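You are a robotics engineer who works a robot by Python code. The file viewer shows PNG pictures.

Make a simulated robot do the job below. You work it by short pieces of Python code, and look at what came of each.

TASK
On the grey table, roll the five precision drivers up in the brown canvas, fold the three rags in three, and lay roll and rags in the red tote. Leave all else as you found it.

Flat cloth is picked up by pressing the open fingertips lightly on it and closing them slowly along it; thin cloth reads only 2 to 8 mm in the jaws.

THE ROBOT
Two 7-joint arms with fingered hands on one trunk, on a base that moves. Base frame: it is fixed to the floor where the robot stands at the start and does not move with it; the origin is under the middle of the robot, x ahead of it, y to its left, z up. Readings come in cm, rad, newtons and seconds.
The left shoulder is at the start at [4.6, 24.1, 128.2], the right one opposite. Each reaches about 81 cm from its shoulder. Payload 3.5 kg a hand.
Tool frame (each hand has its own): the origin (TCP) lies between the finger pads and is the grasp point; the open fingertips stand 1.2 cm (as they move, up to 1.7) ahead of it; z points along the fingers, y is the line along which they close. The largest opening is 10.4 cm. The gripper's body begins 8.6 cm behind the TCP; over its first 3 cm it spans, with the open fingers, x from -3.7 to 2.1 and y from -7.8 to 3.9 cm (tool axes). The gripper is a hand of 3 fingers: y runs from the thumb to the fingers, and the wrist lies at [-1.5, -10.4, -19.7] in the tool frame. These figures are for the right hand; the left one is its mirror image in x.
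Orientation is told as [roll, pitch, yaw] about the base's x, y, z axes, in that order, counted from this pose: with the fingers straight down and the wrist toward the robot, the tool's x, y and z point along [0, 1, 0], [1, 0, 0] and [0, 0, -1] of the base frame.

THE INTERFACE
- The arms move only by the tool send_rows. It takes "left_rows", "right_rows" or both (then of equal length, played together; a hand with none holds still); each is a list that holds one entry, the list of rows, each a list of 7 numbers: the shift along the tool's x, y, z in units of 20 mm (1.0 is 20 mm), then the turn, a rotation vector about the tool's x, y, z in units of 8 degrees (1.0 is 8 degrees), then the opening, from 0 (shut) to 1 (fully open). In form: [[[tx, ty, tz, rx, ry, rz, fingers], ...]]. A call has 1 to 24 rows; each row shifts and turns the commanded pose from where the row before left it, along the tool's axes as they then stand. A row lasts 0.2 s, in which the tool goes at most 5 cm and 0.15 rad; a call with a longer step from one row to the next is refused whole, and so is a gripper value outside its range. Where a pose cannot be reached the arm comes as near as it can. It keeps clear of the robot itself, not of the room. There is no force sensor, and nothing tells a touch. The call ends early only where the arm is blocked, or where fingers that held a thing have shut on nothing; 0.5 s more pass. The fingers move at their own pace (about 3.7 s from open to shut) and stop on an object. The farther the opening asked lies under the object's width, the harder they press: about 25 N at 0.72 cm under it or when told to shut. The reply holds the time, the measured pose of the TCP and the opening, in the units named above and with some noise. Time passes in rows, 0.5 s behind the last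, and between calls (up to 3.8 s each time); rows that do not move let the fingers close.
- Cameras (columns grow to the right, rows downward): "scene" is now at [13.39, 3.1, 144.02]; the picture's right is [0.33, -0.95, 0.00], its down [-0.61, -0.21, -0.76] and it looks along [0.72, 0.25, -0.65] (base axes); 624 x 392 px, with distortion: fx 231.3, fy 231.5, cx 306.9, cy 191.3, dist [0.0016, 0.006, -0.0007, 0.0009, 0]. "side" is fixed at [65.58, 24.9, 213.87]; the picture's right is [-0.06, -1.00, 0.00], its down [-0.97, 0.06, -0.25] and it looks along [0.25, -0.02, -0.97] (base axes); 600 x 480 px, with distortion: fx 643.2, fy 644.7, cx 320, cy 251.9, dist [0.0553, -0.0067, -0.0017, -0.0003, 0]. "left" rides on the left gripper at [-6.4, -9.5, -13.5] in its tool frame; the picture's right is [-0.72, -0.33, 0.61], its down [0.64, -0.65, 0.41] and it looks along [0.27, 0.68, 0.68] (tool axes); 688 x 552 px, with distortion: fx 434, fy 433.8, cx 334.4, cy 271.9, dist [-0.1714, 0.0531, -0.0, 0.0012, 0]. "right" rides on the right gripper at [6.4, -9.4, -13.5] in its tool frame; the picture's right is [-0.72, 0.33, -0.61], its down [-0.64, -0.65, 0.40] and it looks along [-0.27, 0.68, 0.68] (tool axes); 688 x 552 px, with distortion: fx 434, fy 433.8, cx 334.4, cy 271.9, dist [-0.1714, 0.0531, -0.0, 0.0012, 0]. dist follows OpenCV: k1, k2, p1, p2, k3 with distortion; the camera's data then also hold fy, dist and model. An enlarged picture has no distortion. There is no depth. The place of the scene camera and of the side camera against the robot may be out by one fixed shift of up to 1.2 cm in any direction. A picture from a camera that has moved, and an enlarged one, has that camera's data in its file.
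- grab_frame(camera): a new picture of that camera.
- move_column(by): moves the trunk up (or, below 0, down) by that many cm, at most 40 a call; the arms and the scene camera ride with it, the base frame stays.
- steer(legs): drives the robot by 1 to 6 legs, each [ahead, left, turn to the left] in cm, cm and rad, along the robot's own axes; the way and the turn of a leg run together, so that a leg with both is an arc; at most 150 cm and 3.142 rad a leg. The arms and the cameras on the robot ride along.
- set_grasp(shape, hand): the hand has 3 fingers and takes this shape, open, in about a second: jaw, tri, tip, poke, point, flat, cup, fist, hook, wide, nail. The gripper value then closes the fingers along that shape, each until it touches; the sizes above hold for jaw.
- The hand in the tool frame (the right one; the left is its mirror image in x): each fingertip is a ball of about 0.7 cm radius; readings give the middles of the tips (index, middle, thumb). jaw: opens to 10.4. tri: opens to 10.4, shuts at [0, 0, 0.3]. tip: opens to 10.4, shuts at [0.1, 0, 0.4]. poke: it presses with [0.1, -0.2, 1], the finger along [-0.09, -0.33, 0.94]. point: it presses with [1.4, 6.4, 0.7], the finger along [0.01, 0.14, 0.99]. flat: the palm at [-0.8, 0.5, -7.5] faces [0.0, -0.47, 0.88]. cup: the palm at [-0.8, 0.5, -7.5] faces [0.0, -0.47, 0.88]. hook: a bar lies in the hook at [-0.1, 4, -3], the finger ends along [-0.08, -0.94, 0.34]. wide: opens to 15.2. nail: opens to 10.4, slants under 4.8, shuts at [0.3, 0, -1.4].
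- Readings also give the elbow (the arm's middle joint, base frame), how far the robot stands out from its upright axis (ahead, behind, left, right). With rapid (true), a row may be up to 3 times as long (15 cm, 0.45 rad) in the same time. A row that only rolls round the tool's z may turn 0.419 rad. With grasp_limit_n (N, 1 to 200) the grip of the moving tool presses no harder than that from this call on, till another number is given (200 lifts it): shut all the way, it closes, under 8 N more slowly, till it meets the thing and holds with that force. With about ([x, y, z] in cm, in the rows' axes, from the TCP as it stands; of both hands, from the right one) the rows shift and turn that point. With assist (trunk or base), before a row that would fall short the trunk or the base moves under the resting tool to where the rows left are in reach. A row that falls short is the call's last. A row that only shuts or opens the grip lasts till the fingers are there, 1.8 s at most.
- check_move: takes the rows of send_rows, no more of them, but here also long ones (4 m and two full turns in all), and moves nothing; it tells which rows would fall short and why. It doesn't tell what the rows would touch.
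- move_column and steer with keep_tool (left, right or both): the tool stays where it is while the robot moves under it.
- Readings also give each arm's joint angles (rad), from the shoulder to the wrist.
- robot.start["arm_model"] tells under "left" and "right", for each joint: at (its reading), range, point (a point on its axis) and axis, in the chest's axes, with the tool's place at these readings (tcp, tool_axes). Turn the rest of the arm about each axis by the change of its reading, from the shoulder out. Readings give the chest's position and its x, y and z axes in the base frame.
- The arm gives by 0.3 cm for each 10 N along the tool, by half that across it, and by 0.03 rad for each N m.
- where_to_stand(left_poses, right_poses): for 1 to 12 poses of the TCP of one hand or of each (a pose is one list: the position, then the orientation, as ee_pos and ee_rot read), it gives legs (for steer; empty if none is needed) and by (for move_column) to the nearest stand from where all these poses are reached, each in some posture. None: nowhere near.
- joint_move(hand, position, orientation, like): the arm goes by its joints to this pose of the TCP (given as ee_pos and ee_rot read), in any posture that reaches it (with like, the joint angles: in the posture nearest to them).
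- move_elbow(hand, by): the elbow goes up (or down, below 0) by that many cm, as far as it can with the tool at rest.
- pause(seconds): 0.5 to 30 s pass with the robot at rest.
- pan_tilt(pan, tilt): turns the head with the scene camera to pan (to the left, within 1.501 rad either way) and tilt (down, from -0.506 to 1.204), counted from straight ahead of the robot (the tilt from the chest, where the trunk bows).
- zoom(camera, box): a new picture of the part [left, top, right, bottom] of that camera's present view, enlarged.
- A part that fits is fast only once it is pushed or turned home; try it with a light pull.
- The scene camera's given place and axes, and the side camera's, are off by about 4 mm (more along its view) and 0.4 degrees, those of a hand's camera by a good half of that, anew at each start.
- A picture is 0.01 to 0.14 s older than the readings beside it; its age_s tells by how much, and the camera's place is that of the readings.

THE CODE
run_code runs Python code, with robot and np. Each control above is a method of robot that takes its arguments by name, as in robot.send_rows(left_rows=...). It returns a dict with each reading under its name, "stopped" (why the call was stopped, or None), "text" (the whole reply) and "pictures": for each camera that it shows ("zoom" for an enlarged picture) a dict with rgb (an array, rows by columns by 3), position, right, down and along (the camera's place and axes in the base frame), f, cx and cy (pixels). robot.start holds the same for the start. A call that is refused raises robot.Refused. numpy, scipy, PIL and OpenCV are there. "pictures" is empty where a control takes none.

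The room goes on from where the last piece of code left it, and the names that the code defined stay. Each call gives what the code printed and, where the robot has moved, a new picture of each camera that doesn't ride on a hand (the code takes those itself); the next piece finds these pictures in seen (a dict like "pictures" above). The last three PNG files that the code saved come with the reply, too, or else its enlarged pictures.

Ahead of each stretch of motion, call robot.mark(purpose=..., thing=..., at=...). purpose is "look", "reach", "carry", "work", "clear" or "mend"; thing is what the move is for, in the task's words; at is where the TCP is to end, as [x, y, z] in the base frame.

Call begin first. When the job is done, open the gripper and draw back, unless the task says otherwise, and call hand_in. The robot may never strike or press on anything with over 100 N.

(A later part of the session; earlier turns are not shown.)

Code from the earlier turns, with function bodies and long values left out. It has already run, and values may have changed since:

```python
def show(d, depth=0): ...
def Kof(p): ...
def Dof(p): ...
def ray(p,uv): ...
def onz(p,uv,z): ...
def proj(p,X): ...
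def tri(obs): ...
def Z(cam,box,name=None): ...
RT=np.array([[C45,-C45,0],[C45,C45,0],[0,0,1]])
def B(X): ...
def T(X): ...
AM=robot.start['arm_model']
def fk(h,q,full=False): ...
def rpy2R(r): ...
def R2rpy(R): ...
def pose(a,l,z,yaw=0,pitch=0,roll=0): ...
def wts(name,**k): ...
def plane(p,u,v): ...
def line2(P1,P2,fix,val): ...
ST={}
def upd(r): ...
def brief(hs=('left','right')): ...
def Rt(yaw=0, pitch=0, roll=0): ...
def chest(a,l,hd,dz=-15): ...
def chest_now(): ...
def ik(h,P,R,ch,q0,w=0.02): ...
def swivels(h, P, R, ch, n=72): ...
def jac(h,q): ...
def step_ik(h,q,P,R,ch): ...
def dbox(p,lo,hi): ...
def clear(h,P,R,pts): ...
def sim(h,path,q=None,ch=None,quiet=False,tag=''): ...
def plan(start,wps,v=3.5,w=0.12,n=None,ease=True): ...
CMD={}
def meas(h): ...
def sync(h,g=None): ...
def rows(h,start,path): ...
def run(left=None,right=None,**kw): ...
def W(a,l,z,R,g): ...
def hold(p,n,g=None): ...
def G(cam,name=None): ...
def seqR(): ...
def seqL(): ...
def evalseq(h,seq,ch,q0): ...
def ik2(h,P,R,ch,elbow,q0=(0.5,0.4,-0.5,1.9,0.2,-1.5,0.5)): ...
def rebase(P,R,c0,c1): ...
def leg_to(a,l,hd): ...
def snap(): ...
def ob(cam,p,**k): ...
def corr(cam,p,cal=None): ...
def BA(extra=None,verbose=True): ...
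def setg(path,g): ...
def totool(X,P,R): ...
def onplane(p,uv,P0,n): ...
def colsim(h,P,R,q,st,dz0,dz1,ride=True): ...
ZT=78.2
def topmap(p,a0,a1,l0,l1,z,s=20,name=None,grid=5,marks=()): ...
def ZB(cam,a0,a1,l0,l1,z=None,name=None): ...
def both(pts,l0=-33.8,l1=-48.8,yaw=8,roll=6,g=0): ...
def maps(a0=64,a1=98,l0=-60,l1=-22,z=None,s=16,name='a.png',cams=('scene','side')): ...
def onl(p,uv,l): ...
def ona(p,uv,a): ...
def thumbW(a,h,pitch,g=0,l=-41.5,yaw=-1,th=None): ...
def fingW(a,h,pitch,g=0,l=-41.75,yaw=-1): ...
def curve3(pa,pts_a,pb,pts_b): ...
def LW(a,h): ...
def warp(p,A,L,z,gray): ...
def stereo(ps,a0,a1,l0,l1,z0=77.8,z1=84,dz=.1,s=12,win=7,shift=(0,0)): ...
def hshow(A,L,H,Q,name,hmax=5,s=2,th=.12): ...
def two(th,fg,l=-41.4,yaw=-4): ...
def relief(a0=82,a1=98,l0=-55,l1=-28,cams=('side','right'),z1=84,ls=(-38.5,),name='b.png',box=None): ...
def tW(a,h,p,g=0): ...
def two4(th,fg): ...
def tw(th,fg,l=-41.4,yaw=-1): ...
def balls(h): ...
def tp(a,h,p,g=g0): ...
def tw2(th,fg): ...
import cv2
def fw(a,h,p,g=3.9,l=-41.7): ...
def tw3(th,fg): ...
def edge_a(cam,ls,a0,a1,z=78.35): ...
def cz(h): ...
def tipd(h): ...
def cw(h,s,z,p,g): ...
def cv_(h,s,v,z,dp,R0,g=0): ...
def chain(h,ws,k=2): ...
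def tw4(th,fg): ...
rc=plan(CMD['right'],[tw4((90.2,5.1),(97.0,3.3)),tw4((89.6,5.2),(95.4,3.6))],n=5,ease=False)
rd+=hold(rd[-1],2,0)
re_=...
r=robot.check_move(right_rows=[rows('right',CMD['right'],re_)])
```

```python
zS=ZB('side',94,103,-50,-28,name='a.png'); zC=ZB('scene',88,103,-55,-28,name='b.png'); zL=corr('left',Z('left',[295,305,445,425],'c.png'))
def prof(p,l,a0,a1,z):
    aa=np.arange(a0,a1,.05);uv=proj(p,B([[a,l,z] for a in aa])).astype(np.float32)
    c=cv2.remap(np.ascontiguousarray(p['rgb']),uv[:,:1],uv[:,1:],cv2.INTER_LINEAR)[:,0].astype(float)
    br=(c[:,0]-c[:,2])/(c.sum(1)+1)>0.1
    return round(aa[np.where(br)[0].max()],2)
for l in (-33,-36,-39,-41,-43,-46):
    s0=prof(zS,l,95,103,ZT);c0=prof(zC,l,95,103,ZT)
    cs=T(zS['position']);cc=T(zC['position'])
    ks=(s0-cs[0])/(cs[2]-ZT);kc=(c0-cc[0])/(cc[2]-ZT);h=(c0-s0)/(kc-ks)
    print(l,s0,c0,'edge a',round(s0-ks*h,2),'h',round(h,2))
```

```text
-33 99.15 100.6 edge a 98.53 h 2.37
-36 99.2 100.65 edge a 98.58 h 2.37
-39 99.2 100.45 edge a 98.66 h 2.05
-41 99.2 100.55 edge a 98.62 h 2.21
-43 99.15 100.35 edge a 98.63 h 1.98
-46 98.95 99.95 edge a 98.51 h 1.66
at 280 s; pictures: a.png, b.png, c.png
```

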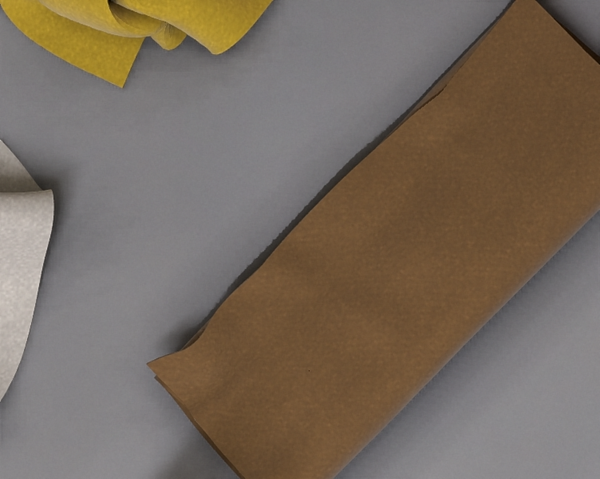

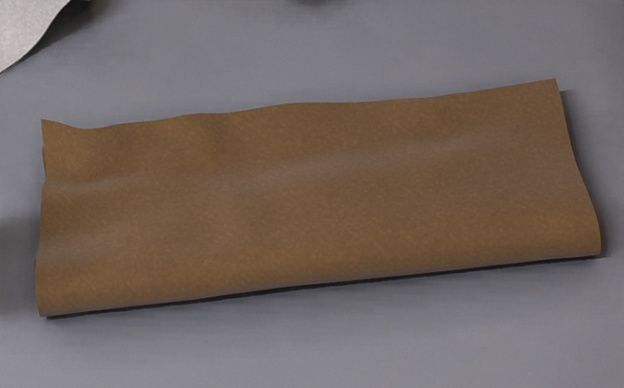

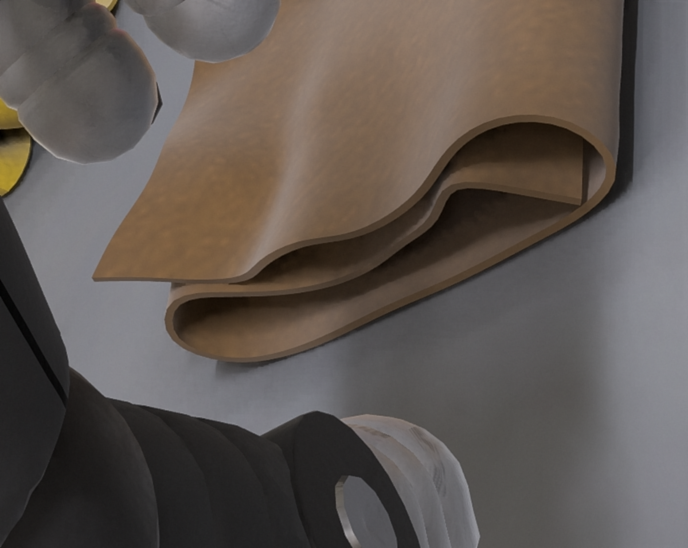

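```python
def tw5(th,fg): return two(th,fg,l=-40.8,yaw=-3)
ra=plan(CMD['right'],[W(80,-40.9,84.3,Rt(-3,6,0),2.5),W(92,-40.8,84.6,Rt(-3,14,0),5.8),tw5((92.8,6.0),(100.2,3.6)),tw5((92.9,4.5),(100.1,1.8))],n=14)
ra=[(p,R,min(g if i>10 else 9,0.55*(i+1),6.3)) for i,(p,R,g) in enumerate(ra)]
pts=[((91.8,4.7),(99.0,2.0)),((91.1,5.2),(98.3,2.55)),((89.8,5.4),(97.0,2.75)),((86.8,5.6),(94,2.9)),((84.3,5.8),(91.5,3.1))]
rb=[];cur=ra[-1]
for (th,fg),k in zip(pts,(2,2,2,3,3)):
    rb+=plan(cur,[tw5(th,fg)],n=k,ease=False);cur=rb[-1]
sim('right',ra+rb);print([round(float(x[2]),1) for x in ra+rb])
robot.mark(purpose='mend',thing='outer flap of the brown canvas',at=B(rb[-1][0]).tolist())
run(right=ra+rb[:6],grasp_limit_n=7)
print(balls('right'))
Z('left',[280,170,510,400],'a.png'); G('right','b.png')
```

```text
right 26 rows err 0.02 lim 0.30(j2) {'wall': 8.9, 'back': 26.9, 'table': 14.7, 'tote': 14.1} q [ 1.29  0.15 -1.48  1.42  0.89 -1.41  1.16] el [ 69. -65. 107.]
[0.6, 1.1, 1.7, 2.2, 2.8, 3.3, 3.9, 4.4, 5.0, 5.5, 6.1, 6.2, 6.3, 6.2, 6.2, 6.2, 6.2, 6.2, 6.2, 6.2, 6.2, 6.2, 6.2, 6.2, 6.2, 6.2]
right at [ 93.54 -40.84  82.62] err [ 0.03 -0.03  0.02] rot [ 0.2 -0.2  0.1] w 6.18
[[97.03, -40.4, 2.76], [96.95, -42.14, 2.8], [89.82, -40.59, 5.36]]
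at 285 s; pictures: scene, side, a.png, b.png
```

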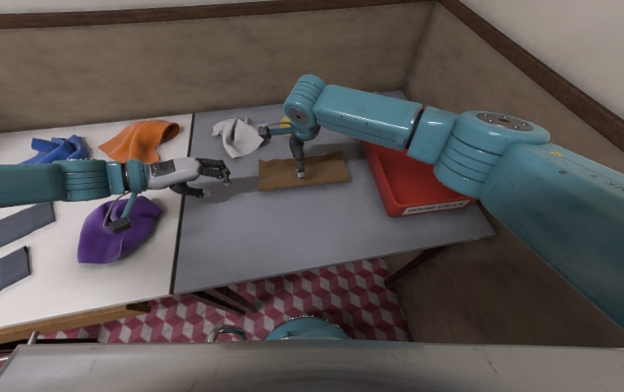

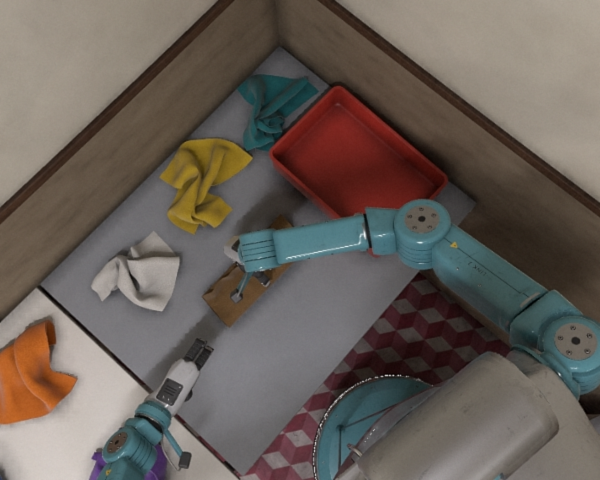

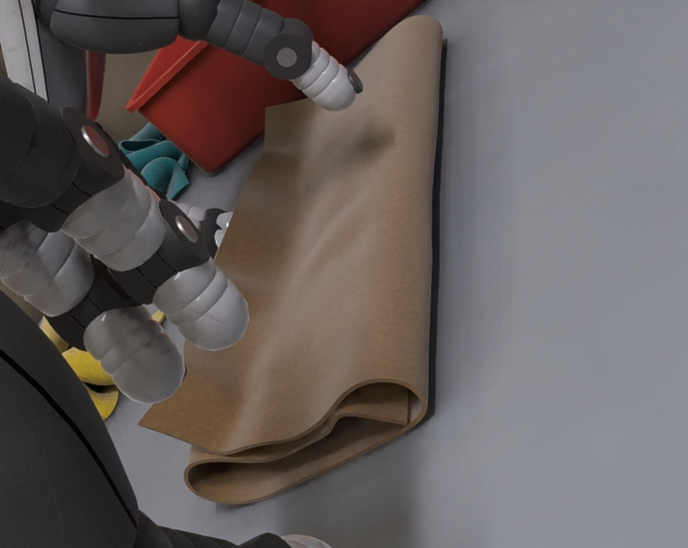

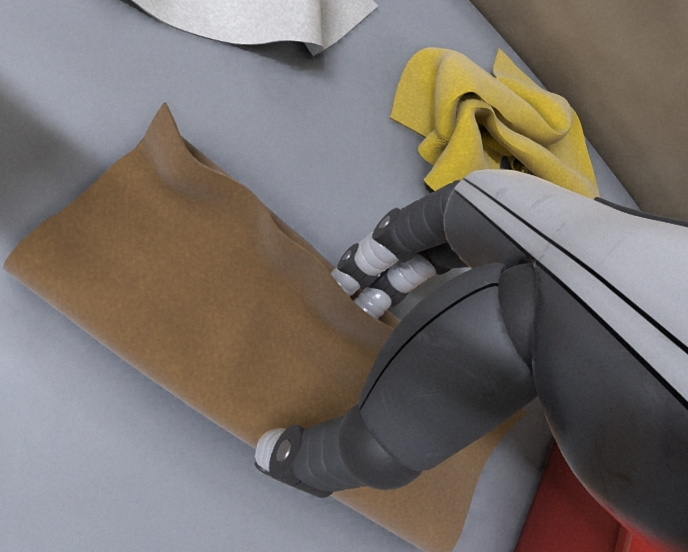

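```python
rb2=rb[6:]+plan(rb[-1],[tw5((81.0,5.9),(88.2,3.3))],n=3,ease=False)
run(right=rb2,grasp_limit_n=7)
print(balls('right'))
G('left','a.png'); G('right','b.png'); maps(72,104,-58,-24,name='c.png')
```

```text
right at [ 84.75 -40.9   83.11] err [ 0.04 -0.09 -0.02] rot [ 0.1 -0.2  0.1] w 6.18
[[88.25, -40.46, 3.27], [88.17, -42.2, 3.31], [81.03, -40.65, 5.83]]
at 287 s; pictures: scene, side, a.png, b.png, c.png
```

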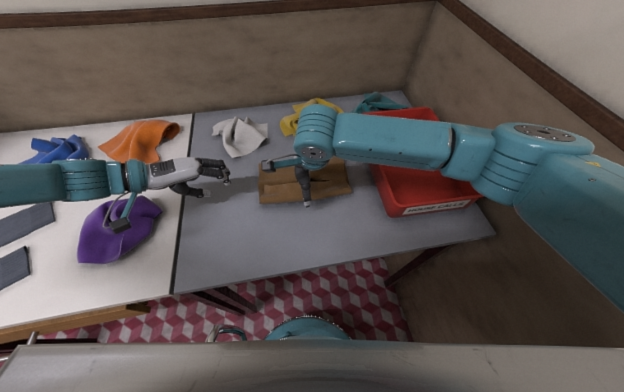

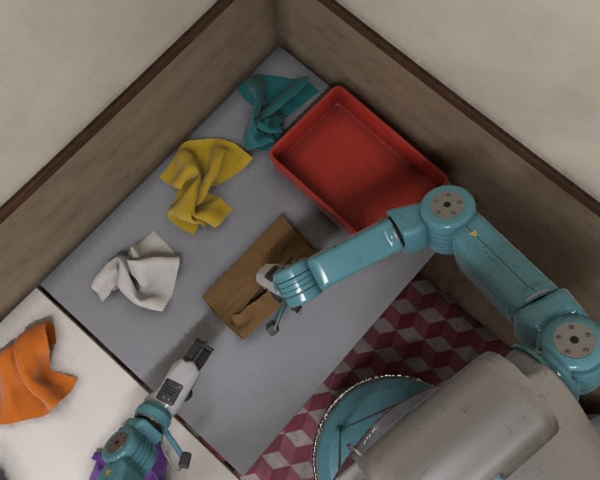

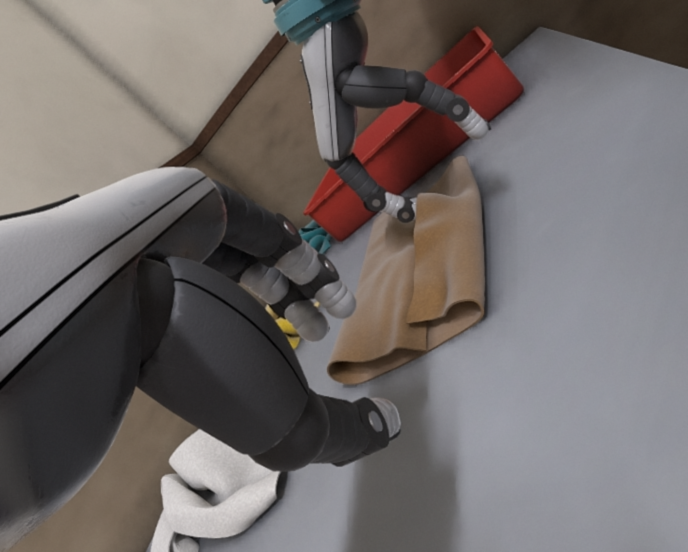

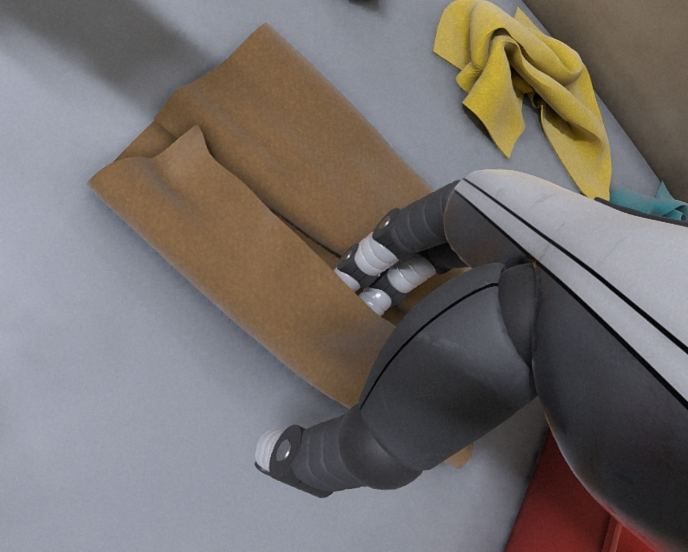

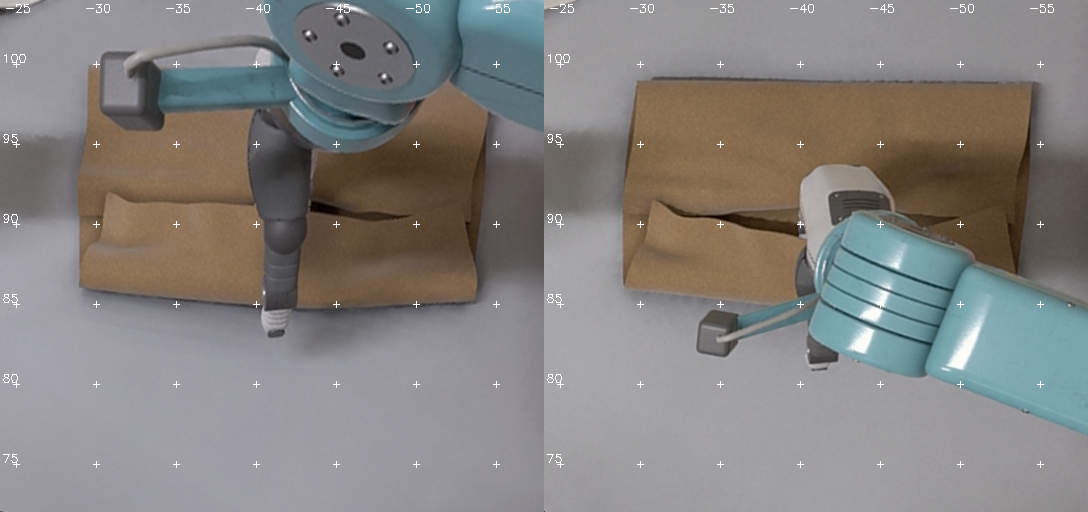

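```python
pts=[((79.0,3.9),(86.3,1.7)),((78.1,1.9),(85.6,0.56)),((70.9,1.9),(78.4,0.56))]
rb=[];cur=CMD['right']
for (th,fg),k in zip(pts,(3,3,7)):
    rb+=plan(cur,[tw5(th,fg)],n=k,ease=False);cur=rb[-1]
sim('right',rb)
r=robot.check_move(right_rows=[rows('right',CMD['right'],rb)]);print(r['text'][:100])
if r['text'].startswith('every row'):
    robot.mark(purpose='mend',thing='brown canvas',at=B(rb[-1][0]).tolist())
    run(right=rb,grasp_limit_n=9)
    print(balls('right'))
    G('left','a.png'); G('right','b.png'); maps(68,100,-58,-24,name='c.png')
```

```text
right 13 rows err 0.02 lim 0.42(j6) {'wall': 9.0, 'back': 40.0, 'table': 13.8, 'tote': 13.8} q [ 1.15  0.32 -1.7   2.04  0.48 -1.58  1.64] el [ 66. -70. 103.]
every row is in reach
right fingertips at the last pose, as now bent (base frame): [[84.0, 26.9, 78.
right at [ 74.75 -40.71  79.89] err [0.04 0.09 0.11] rot [-0.  -0.1 -0. ] w 6.18
[[78.53, -40.33, 0.63], [78.38, -42.03, 0.7], [70.92, -40.45, 1.97]]
at 290 s; pictures: scene, side, a.png, b.png, c.png
```

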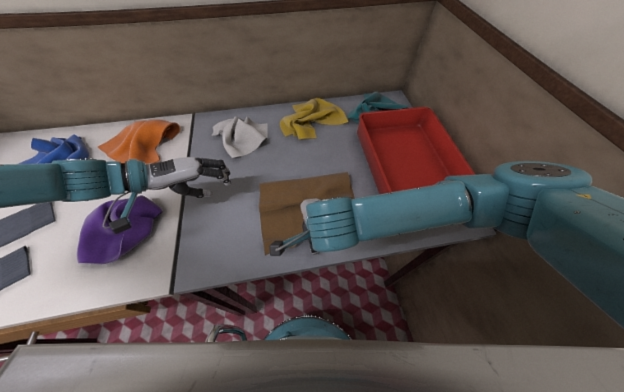

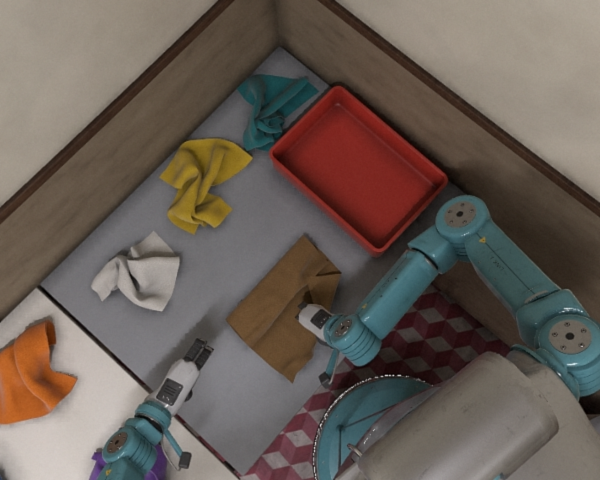

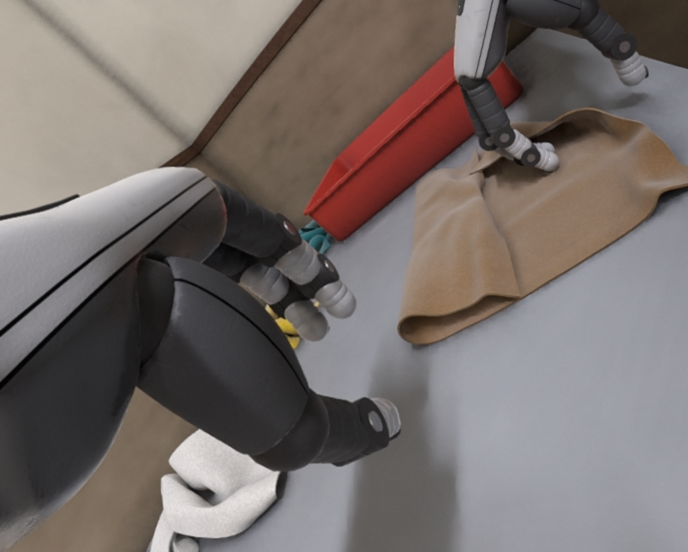

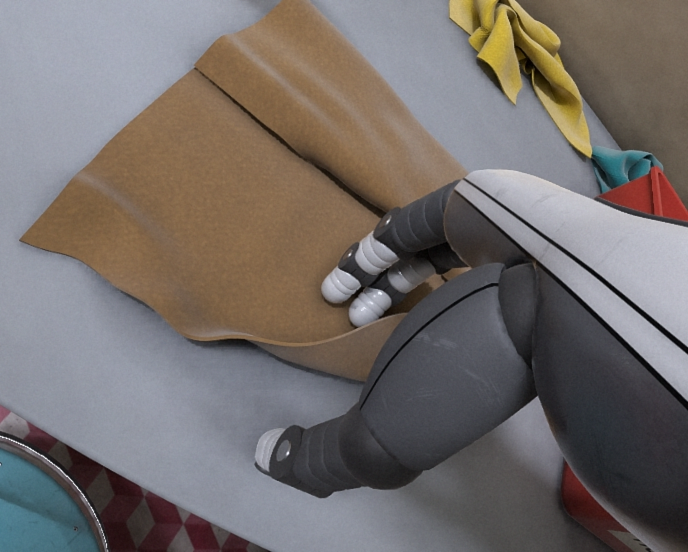

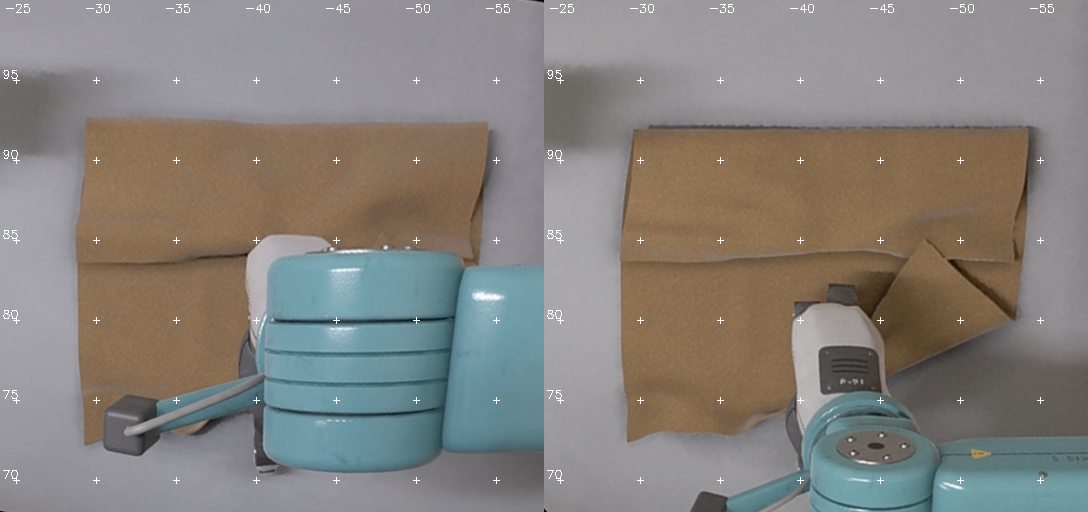

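```python
def fw2(a,l,h,yaw,p,g): return thumbW(a,h,p,g,l=l,yaw=yaw,th=(-.25,g/2+.68,.42))
rb=plan(CMD['right'],[fw2(79.8,-42.2,1.15,-6,14,5.6),fw2(80.2,-45.8,1.2,-12,20,4.6),fw2(77.3,-48.0,2.0,-16,22,4),fw2(73.6,-49.5,2.8,-18,22,4)],v=1.5)
print(len(rb));sim('right',rb)
r=robot.check_move(right_rows=[rows('right',CMD['right'],rb)]);print(r['text'][:100])
```

```text
11
 right 11 rows err 0.02 lim 0.32(j4) {'wall': 2.3, 'back': 46.0, 'table': 14.2, 'tote': 13.7} q [ 1.14  0.57 -1.54  2.2   0.76 -1.66  1.72] el [ 62. -76. 105.]
every row is in reach
right fingertips at the last pose, as now bent (base frame): [[87.6, 18.4, 80.
at 290 s; pictures: scene, side
```

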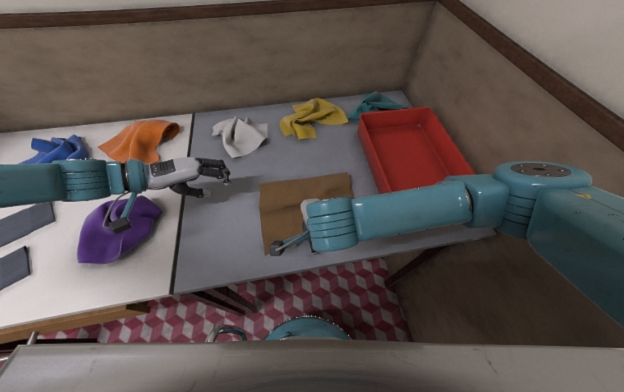

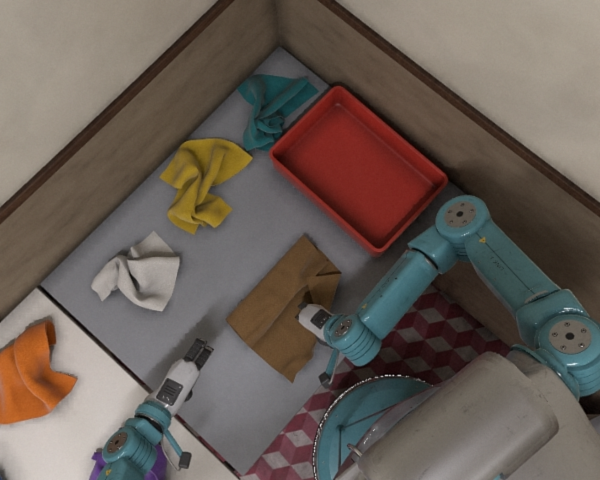

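```python
leg=leg_to(42.0,-28.0,-10);print(leg)
robot.mark(purpose='mend',thing='brown canvas',at=B(CMD['right'][0]).tolist())
r=robot.steer(legs=[leg] if not isinstance(leg[0],(list,tuple)) else leg,keep_tool='both');upd(r)
sync('left',4);sync('right',6.2);brief()
rb=plan(CMD['right'],[fw2(79.8,-42.2,1.15,-6,14,5.6),fw2(80.2,-45.8,1.2,-12,20,4.6),fw2(77.3,-48.0,2.0,-16,22,4),fw2(73.6,-49.5,2.8,-18,22,4)],v=1.5)
sim('right',rb)
r=robot.check_move(right_rows=[rows('right',CMD['right'],rb)]);print(r['text'][:100])
```

```text
[1.2980851701690301, 5.789940419501712, 0.0018652381980153454]
left T [ 87.94 -20.58  86.02] rpy [  2.1 -27.8 -75. ] w 4.03 elbow [ 72.  17. 114.] q [1.48, 1.129, -2.033, 1.96, 0.408, 0.169, 0.67] tips [[-0.64, 2.66, 0.49], [1.15, 2.71, 0.48], [0.01, -2.83, 0.25]]
right T [ 74.69 -40.76  79.86] rpy [ 0.1  9.2 -2.9] w 6.14 elbow [ 65. -70. 104.] q [1.145, 0.52, -1.737, 2.21, 0.429, -1.552, 1.637] tips [[0.61, 3.82, 0.39], [-1.13, 3.81, 0.37], [0.06, -3.83, 0.35]]
t 292.1 base [ 42.54 -28.33] -10.0 chest [ 46.97 -29.29 119.42] bow 7.9 out [47.0, 24.0, 57.0, 43.0] stopped None
 right 11 rows err 0.02 lim 0.19(j4) {'wall': 2.8, 'back': 46.0, 'table': 14.3, 'tote': 13.7} q [ 1.17  0.79 -1.6   2.32  0.75 -1.56  1.69] el [ 61. -76. 107.]
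every row is in reach
right fingertips at the last pose, as now bent (base frame): [[87.6, 18.3, 80.
at 292 s; pictures: scene, side
```

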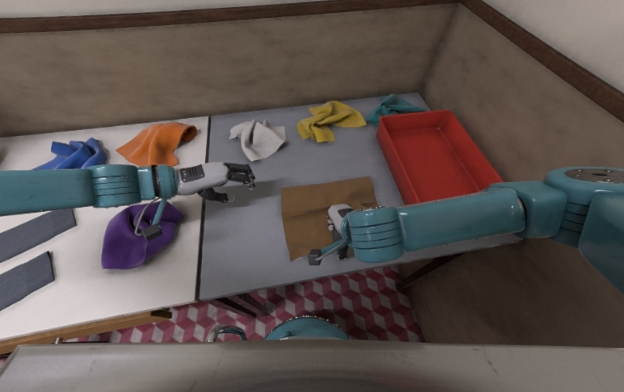

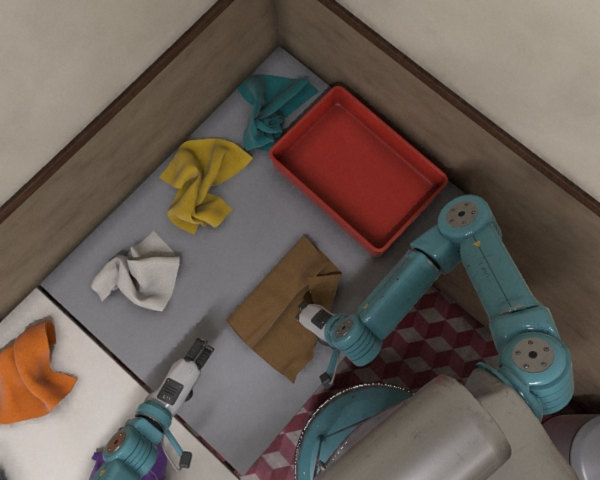

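```python
print(np.array(AM['right']['range']).round(2).tolist())
ch=chest_now();q0=np.array(ST['right_joint angles']);P0,R0,_=CMD['right'];el0=T(ST['right_elbow'])
def RW(a,l,z,y,p,r,g=2): return W(a,l,z,Rt(y,p,r),g)
seqs={'sweep':[CMD['right'],rb[4],rb[-1]],
 'all':[CMD['right'],rb[4],rb[-1],RW(88,-42,82,0,0,0),RW(88,-48,79.5,0,0,0),RW(95,-48,79.5,3,0,3),RW(88,-48,80.5,3,35,3),RW(86,-48,80.5,3,-48,3),RW(75,-48,79.2,3,0,3),RW(90,-48,84,3,10,3)]}
for dz in (0,-4,-8,-12):
    q,e,el=ik2('right',P0,R0,ch,el0+[0,-dz*0.6,dz*1.3],q0) if dz else (q0,0,el0)
    print(dz,el.round(1),np.round(q,2))
    for k,s in seqs.items():
        o=evalseq('right',s,ch,q);print('   ',k,o[0],{a:float(b) for a,b in o[1].items()},o[2][:,1].round(0))
```

```text
[[-1.15, 2.97], [-0.4, 2.57], [-2.57, 2.57], [0.03, 2.51], [-2.86, 2.86], [-2.01, 2.01], [-3.0, 3.0]]
0 [ 65.2 -69.7 104. ] [ 1.14  0.52 -1.74  2.21  0.43 -1.55  1.64]
    sweep [0.0, 0.0] {'wall': 2.8, 'back': 46.0, 'table': 14.7, 'tote': 14.0} [-70. -72. -76.]
    all [0.0, 0.0, 0.0, 0.0, 0.0, 0.0, 0.0, 0.0, 0.0] {'wall': 2.1, 'back': 26.7, 'table': 5.2, 'tote': 6.3} [-70. -72. -76. -68. -72. -69. -64. -75. -77. -71.]
-4 [ 62.5 -69.5 100.8] [ 0.97  0.53 -1.56  2.21  0.36 -1.61  1.49]
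    sweep [0.0, 0.0] {'wall': 3.5, 'back': 46.0, 'table': 14.7, 'tote': 14.0} [-69. -71. -75.]
    all [0.0, 0.0, 0.0, 0.0, 0.0, 0.0, 0.0, 0.0, 0.0] {'wall': 2.6, 'back': 26.7, 'table': 5.2, 'tote': 6.3} [-69. -71. -75. -67. -71. -69. -64. -74. -76. -70.]
-8 [ 59.6 -68.6  97.7] [ 0.8   0.52 -1.39  2.21  0.28 -1.67  1.34]
    sweep [0.0, 0.0] {'wall': 4.8, 'back': 46.0, 'table': 14.7, 'tote': 13.1} [-69. -70. -74.]
    all [0.0, 0.0, 0.0, 0.0, 0.0, 0.0, 0.0, 0.0, 0.0] {'wall': 3.7, 'back': 26.7, 'table': 5.2, 'tote': 6.3} [-69. -70. -74. -66. -70. -67. -63. -73. -75. -69.]
-12 [ 56.7 -67.   95. ] [ 0.63  0.47 -1.22  2.21  0.19 -1.7   1.18]
    sweep [0.0, 0.0] {'wall': 7.1, 'back': 46.0, 'table': 14.1, 'tote': 12.3} [-67. -68. -72.]
    all [0.0, 0.0, 0.0, 0.0, 0.0, 0.0, 0.0, 0.0, 0.0] {'wall': 5.4, 'back': 26.7, 'table': 5.2, 'tote': 6.3} [-67. -68. -72. -65. -69. -66. -62. -70. -73. -67.]
at 292 s; pictures: none, as the robot has not moved
```

```python
r=robot.move_elbow(hand='right',by=-9);upd(r);sync('right',6.2);brief(['right'])
rb=plan(CMD['right'],[fw2(79.8,-42.2,1.15,-6,14,5.6),fw2(80.2,-45.8,1.2,-12,20,4.6),fw2(77.3,-48.0,2.0,-16,22,4),fw2(73.6,-49.5,2.8,-18,22,4)],v=1.5)
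q,e,o,pts=sim('right',rb)
r=robot.check_move(right_rows=[rows('right',CMD['right'],rb)]);print(r['text'][:100])
if r['text'].startswith('every row') and o['wall']>4:
    robot.mark(purpose='mend',thing='corner of the brown canvas',at=B(rb[-1][0]).tolist())
    run(right=rb,grasp_limit_n=9);brief(['right'])
    G('left','a.png'); G('right','b.png'); maps(68,100,-58,-24,name='c.png')
```

```text
right T [ 74.69 -40.74  79.9 ] rpy [ 0.2  9.4 -2.9] w 6.14 elbow [ 57. -67.  95.] q [0.649, 0.482, -1.229, 2.21, 0.208, -1.7, 1.194] tips [[0.61, 3.82, 0.39], [-1.13, 3.81, 0.37], [0.06, -3.83, 0.35]]
t 293.3 base [ 42.54 -28.31] -10.0 chest [ 46.99 -29.25 119.41] bow 7.9 out [47.0, 24.0, 57.0, 42.0] stopped None
 right 11 rows err 0.02 lim 0.07(j6) {'wall': 8.3, 'back': 42.9, 'table': 13.2, 'tote': 11.3} q [ 0.61  0.6  -0.87  2.2   0.7  -1.93  1.28] el [ 55. -71.  97.]
every row is in reach
right fingertips at the last pose, as now bent (base frame): [[87.8, 18.4, 80.
right at [ 71.71 -48.64  82.26] err [-0.05 -0.14 -0.48] rot [ 1.7 -0.5  0.4] w 4.0
right T [ 71.71 -48.64  82.26] rpy [  1.9  22.  -16.9] w 4.0 elbow [ 53. -72.  97.] q [0.559, 0.674, -0.927, 2.321, 0.534, -1.813, 1.272] tips [[0.53, 2.7, 0.4], [-1.15, 2.69, 0.41], [0.08, -2.76, 0.33]]
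t 295.9 base [ 42.54 -28.31] -10.0 chest [ 47.   -29.25 119.41] bow 7.9 out [47.0, 24.0, 57.0, 48.0] stopped None
at 296 s; pictures: scene, side, a.png, b.png, c.png
```

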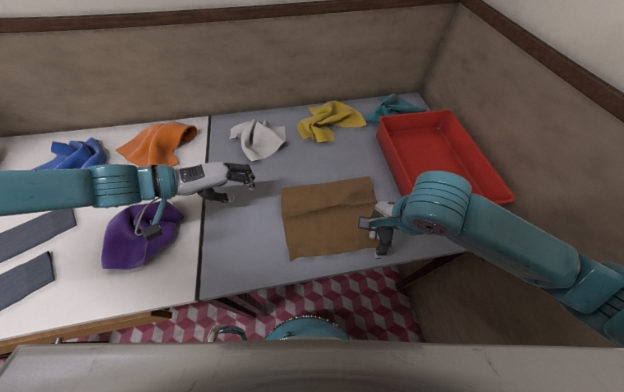

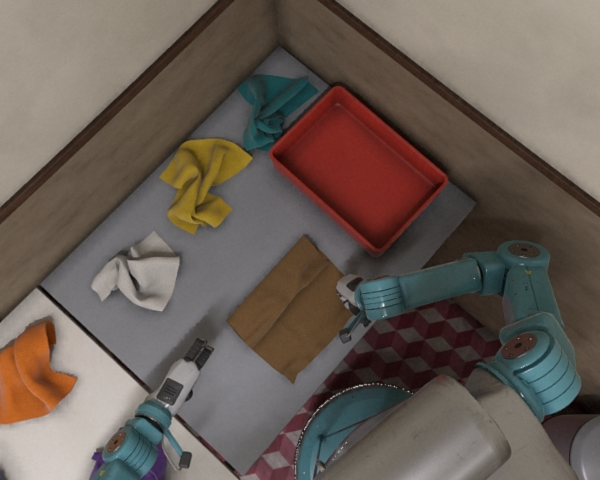

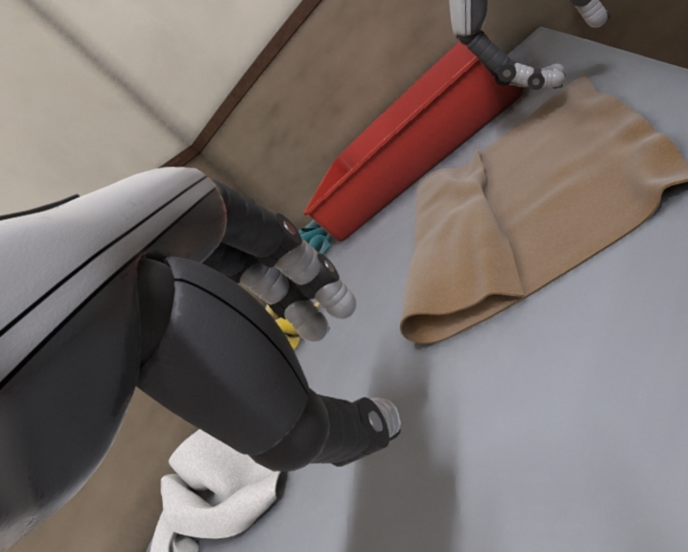

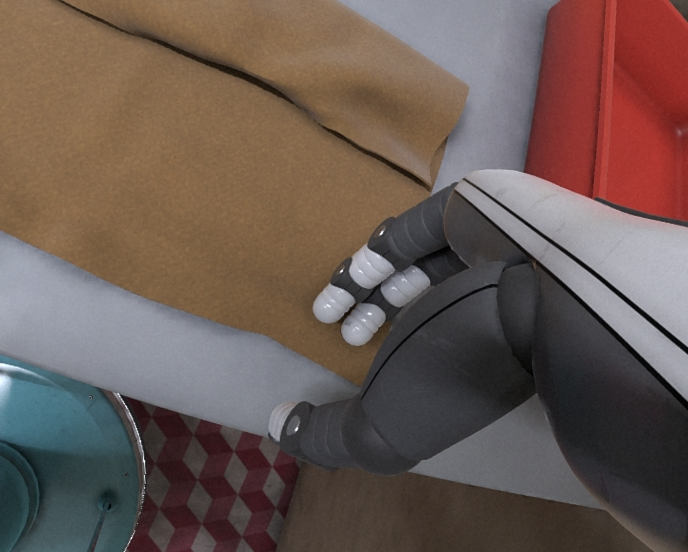

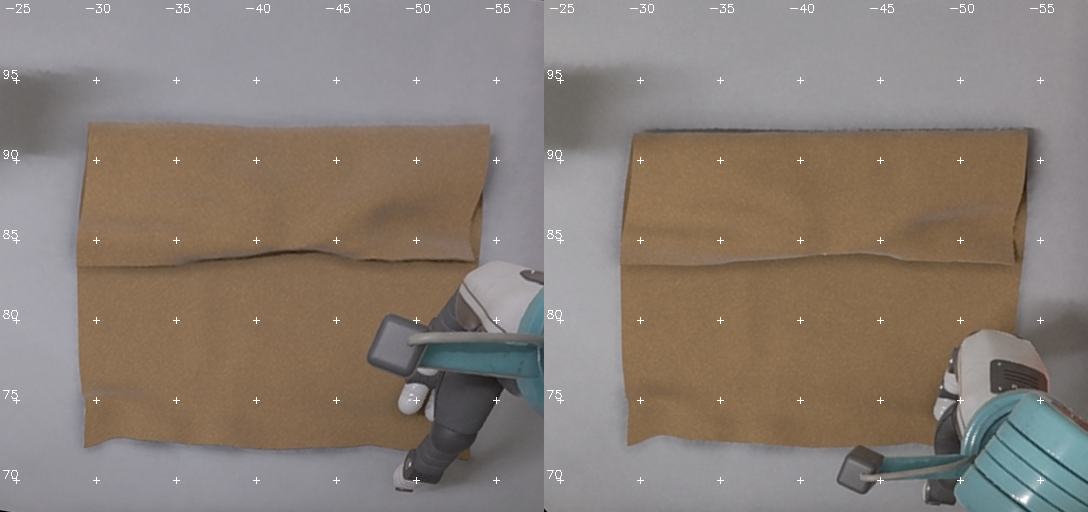

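```python
zR=corr('right',Z('right',[180,20,500,240],'a.png')); zL=corr('left',Z('left',[390,140,560,360],'b.png')); zC=ZB('scene',80,94,-56,-27,name='c.png')
```

```text
at 296 s; pictures: a.png, b.png, c.png
```

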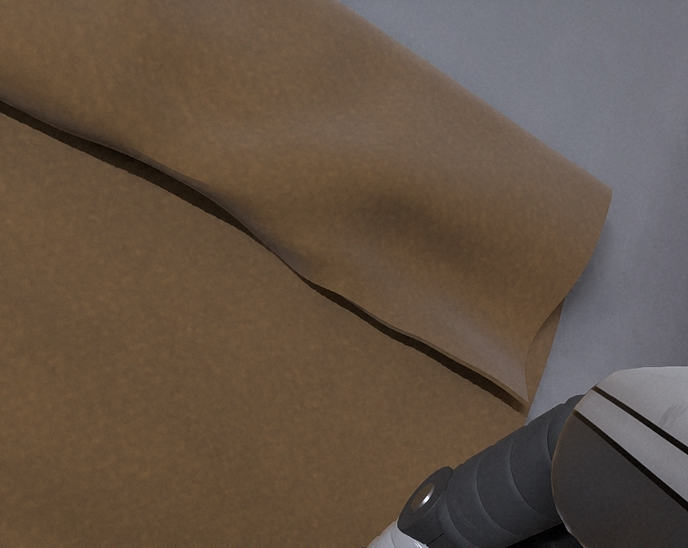

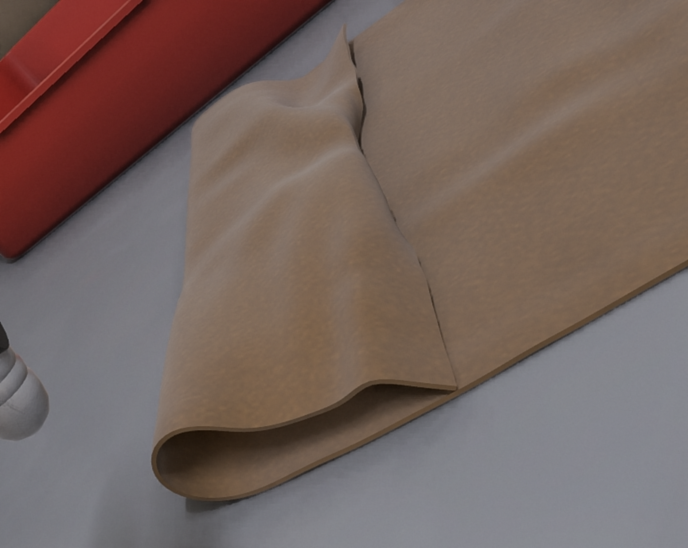

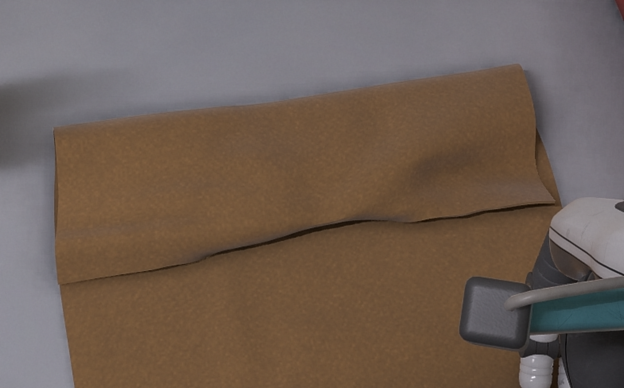

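```python
def tw6(th,fg): return two(th,fg,l=-42.2,yaw=-1)
sync('right',4.0)
ra=plan(CMD['right'],[W(78,-45,82.6,Rt(-8,0,0),4.3),tw6((81.3,1.6),(86.8,3.9)),tw6((82.6,0.86),(88.0,3.4))],v=2.0)
pts=[((83.5,0.9),(88.9,3.45)),((83.95,1.8),(89.3,4.4)),((84.9,2.5),(90.3,5.1)),((88,2.6),(93.4,5.2))]
rb=[];cur=ra[-1]
for (th,fg),k in zip(pts,(2,2,2,3)):
    rb+=plan(cur,[tw6(th,fg)],n=k,ease=False);cur=rb[-1]
print(len(ra));q,e,o,pts=sim('right',ra+rb)
r=robot.check_move(right_rows=[rows('right',CMD['right'],ra+rb)]);print(r['text'][:100])
if r['text'].startswith('every row') and o['wall']>4:
    robot.mark(purpose='mend',thing='inner flap of the brown canvas',at=B(rb[-1][0]).tolist())
    run(right=ra+rb,grasp_limit_n=7);brief(['right']);print(balls('right'))
    G('left','a.png'); G('right','b.png'); maps(72,104,-58,-24,name='c.png')
```

```text
10
 right 19 rows err 0.02 lim 0.13(j6) {'wall': 8.0, 'back': 42.8, 'table': 10.6, 'tote': 10.5} q [ 0.76  0.45 -1.22  1.92 -0.13 -1.3   1.23] el [ 60. -67.  97.]
every row is in reach
right fingertips at the last pose, as now bent (base frame): [[94.4, 36.7, 85.
right at [ 90.14 -41.38  85.14] err [-0.45  0.82  2.71] rot [-0.4  0.3 -0.2] w 4.48
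right T [ 90.14 -41.38  85.14] rpy [ -0.4 -26.2  -1. ] w 4.48 elbow [ 59. -67.  97.] q [0.745, 0.471, -1.274, 2.007, -0.311, -1.299, 1.258] tips [[0.58, 2.89, 0.45], [-1.1, 2.98, 0.41], [-0.02, -3.03, 0.35]]
t 300.1 base [ 42.54 -28.31] -10.0 chest [ 47.   -29.25 119.43] bow 7.9 out [54.0, 24.0, 57.0, 42.0] stopped None
[[93.07, -41.0, 7.36], [93.03, -42.68, 7.4], [87.35, -41.2, 5.72]]
at 300 s; pictures: scene, side, a.png, b.png, c.png
```

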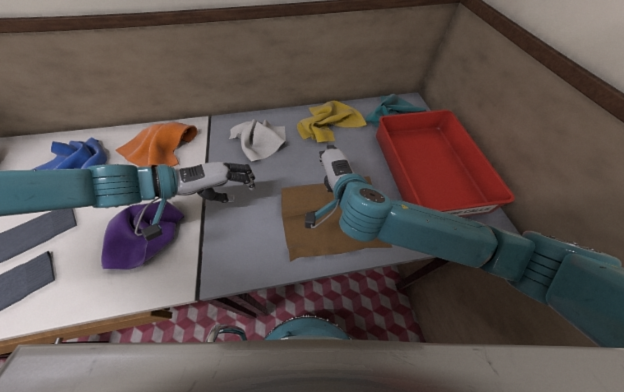

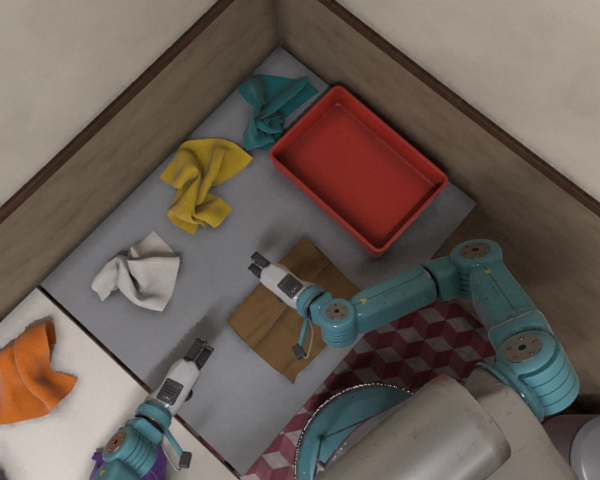

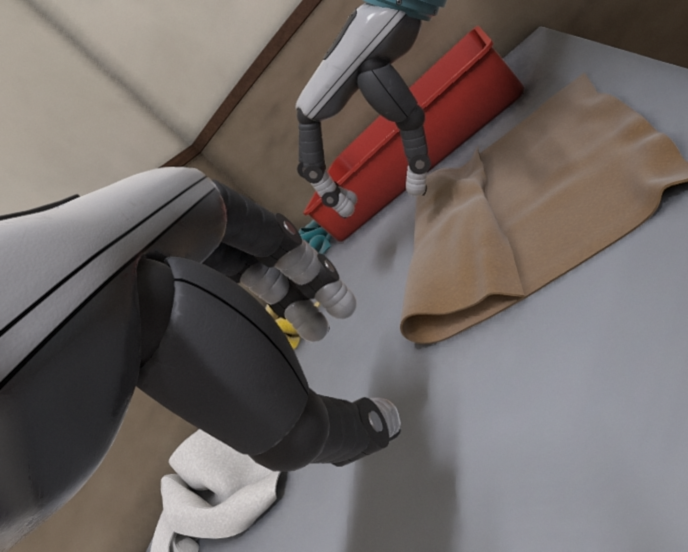

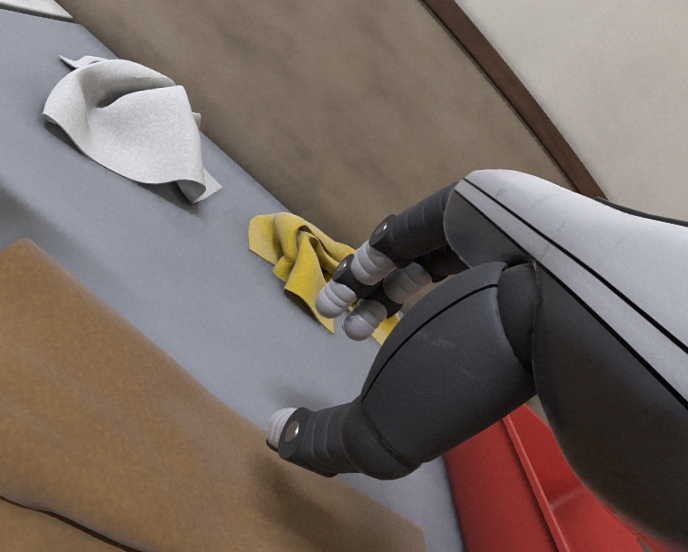

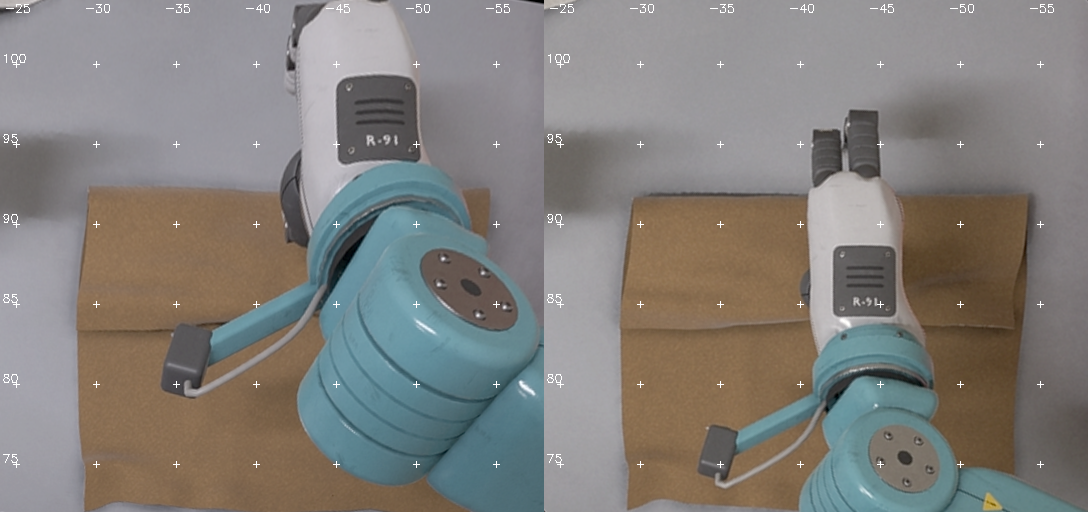

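```python
import types,builtins
used={}
def names(co):
    s=set(co.co_names)
    for k in co.co_consts:
        if isinstance(k,types.CodeType): s|=names(k)
    return s
for nm,f in list(globals().items()):
    if isinstance(f,types.FunctionType) and f.__globals__ is globals():
        for g_ in names(f.__code__):
            if g_ in globals() and not isinstance(globals()[g_],(types.FunctionType,types.ModuleType,type)):
                used.setdefault(g_,[]).append(nm)
for k,v in used.items(): print(k,v[:8],str(globals()[k])[:110].replace('\n',' '))
```

```text
robot ['Z', 'wts', 'run', 'G'] <__main__.Robot object at 0x7f52a9bb4980>
RT ['T', 'B', 'brief', 'chest_now', 'meas'] [[ 0.71 -0.71  0.  ]  [ 0.71  0.71  0.  ]  [ 0.    0.    1.  ]]
AM ['fk', 'ik', 'jac', 'step_ik', 'sim', 'ik2'] {'left': {'at': [0.2597, 0.65363, -0.1295, 1.93295, 0.52011, -1.3446, 0.32515], 'range': [[-1.15192, 2.96706],
R0 ['rpy2R', 'R2rpy', 'Rt'] [[ 0.05  0.99 -0.16]  [ 1.   -0.05  0.01]  [ 0.   -0.16 -0.99]]
ST ['upd', 'brief', 'chest_now', 'sim', 'meas', 'run', 'leg_to', 'snap'] {'stopped': None, 'clock': 300.1, 'left_ee_pos': [76.74, 47.69, 86.01], 'left_ee_rot': [0.037, -0.485, -0.522]
x ['ik', 'ik2', 'BA'] (array([ 81.58, -41.3 ,  81.44]), array([[ 0.05,  0.98,  0.21],        [ 1.  , -0.05, -0.01],        [ 0.  ,  
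TOTE ['clear'] [array([ 75.2, -82.8,  78.2]), array([107.5, -60. ,  85.2])]
ZT ['clear', 'ZB', 'maps', 'thumbW', 'LW', 'hshow', 'two', 'relief'] 78.2
CMD ['sync', 'run', 'chain'] {'left': (array([ 87.94, -20.58,  86.02]), array([[ 0.96,  0.23,  0.16],        [ 0.27, -0.85, -0.44],        
MAXW ['rows'] {'left': 10.4, 'right': 10.4}
OBS ['ob', 'BA'] [('side', {'position': array([ 65.58,  24.9 , 213.87]), 'right': array([-0.06, -1.  ,  0.  ]), 'down': array([
CAL ['corr', 'BA'] {'side': array([ 0.01,  0.01, -0.18,  0.1 , -0.13, -0.04]), 'scene': array([-0.16,  0.38,  0.62,  0.14, -0.02,
CAMS ['BA'] ['side', 'scene', 'left', 'right']
TH ['thumbW'] [ 0.   -2.    0.21]
FG ['fingW'] [-0.25  1.28  0.48]
RLp ['LW'] [[ 0.24  0.97  0.01]  [ 0.97 -0.24 -0.08]  [-0.08  0.03 -1.  ]]
THc ['tp'] [ 0.  -2.2  0.3]
u_ ['cw', 'cv_'] [ 0.99 -0.1 ]
v_ ['cw', 'cv_'] [0.1  0.99]
O ['cw', 'cv_'] [ 79.25 -39.8 ]
V3 ['cv_'] [0.1  0.99 0.  ]
at 300 s; pictures: none, as the robot has not moved
```

```python
R0=np.array([[0,1,0],[1,0,0],[0,0,-1.]])
_run0=run
def run(left=None,right=None,**kw):
    assert np.allclose(R0,[[0,1,0],[1,0,0],[0,0,-1.]]) and ZT==78.2 and np.allclose(RT[2],[0,0,1]),'helper global overwritten'
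    return _run0(left=left,right=right,**kw)
sync('right',4.5);sync('left',4);brief();print(balls('right'))
print(CMD['right'][1].round(3),Rt(-1,-26.2,-0.4).round(3))
ch_=chest_now();pfk,Afk=fk('right',np.array(ST['right_joint angles']));print((ch_[0]+ch_[1]@pfk).round(2),(ch_[1]@Afk).round(3))
```

```text
left T [ 87.99 -20.54  86.01] rpy [  2.1 -27.8 -74.9] w 4.03 elbow [ 72.  17. 114.] q [1.478, 1.129, -2.033, 1.958, 0.408, 0.171, 0.67] tips [[-0.64, 2.66, 0.49], [1.15, 2.71, 0.48], [0.01, -2.83, 0.25]]
right T [ 90.14 -41.38  85.14] rpy [ -0.4 -26.2  -1. ] w 4.48 elbow [ 59. -67.  97.] q [0.745, 0.471, -1.274, 2.007, -0.311, -1.299, 1.258] tips [[0.58, 2.89, 0.45], [-1.1, 2.98, 0.41], [-0.02, -3.03, 0.35]]
t 300.1 base [ 42.54 -28.31] -10.0 chest [ 47.   -29.25 119.43] bow 7.9 out [54.0, 24.0, 57.0, 42.0] stopped None
[[92.95, -40.85, 7.81], [92.97, -42.53, 7.89], [87.58, -41.36, 5.29]]
[[ 0.02  0.9   0.44]
 [ 1.   -0.02 -0.01]
 [-0.01  0.44 -0.9 ]] [[ 0.02  0.9   0.44]
 [ 1.   -0.02 -0.01]
 [-0.01  0.44 -0.9 ]]
[ 90.13 -41.45  85.14] [[ 0.02  0.9   0.44]
 [ 1.   -0.02 -0.01]
 [-0.01  0.44 -0.9 ]]
at 300 s; pictures: none, as the robot has not moved
```

```python
ra=plan(CMD['right'],[tw6((83.0,3.8),(88.4,6.35)),tw6((82.1,1.8),(87.5,4.35)),tw6((82.6,0.86),(88.0,3.4))],v=1.8)
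rb=[];cur=ra[-1]
for (th,fg),k in zip([((83.5,0.9),(88.9,3.45)),((83.95,1.8),(89.3,4.4)),((84.9,2.5),(90.3,5.1)),((88,2.6),(93.4,5.2))],(2,2,2,3)):
    rb+=plan(cur,[tw6(th,fg)],n=k,ease=False);cur=rb[-1]
o=sim('right',ra+rb)[2]
r=robot.check_move(right_rows=[rows('right',CMD['right'],ra+rb)]);print(r['text'][:100])
if r['text'].startswith('every row') and o['wall']>4:
    robot.mark(purpose='mend',thing='inner flap of the brown canvas',at=B(rb[-1][0]).tolist())
    run(right=ra+rb,grasp_limit_n=7);print(balls('right'))
    G('left','a.png'); G('right','b.png'); maps(72,104,-58,-24,name='c.png')
```

```text
right 16 rows err 0.02 lim 0.39(j4) {'wall': 9.9, 'back': 44.7, 'table': 8.3, 'tote': 10.2} q [ 0.72  0.49 -1.29  1.93 -0.36 -1.2   1.32] el [ 58. -68.  96.]
every row is in reach
right fingertips at the last pose, as now bent (base frame): [[95.4, 36.5, 83.
right at [ 90.5  -42.22  82.33] err [-0.04 -0.02 -0.08] rot [ 0.3  0.2 -0.1] w 4.51
[[93.3, -41.7, 5.01], [93.33, -43.38, 5.08], [87.94, -42.18, 2.47]]
at 304 s; pictures: scene, side, a.png, b.png, c.png
```

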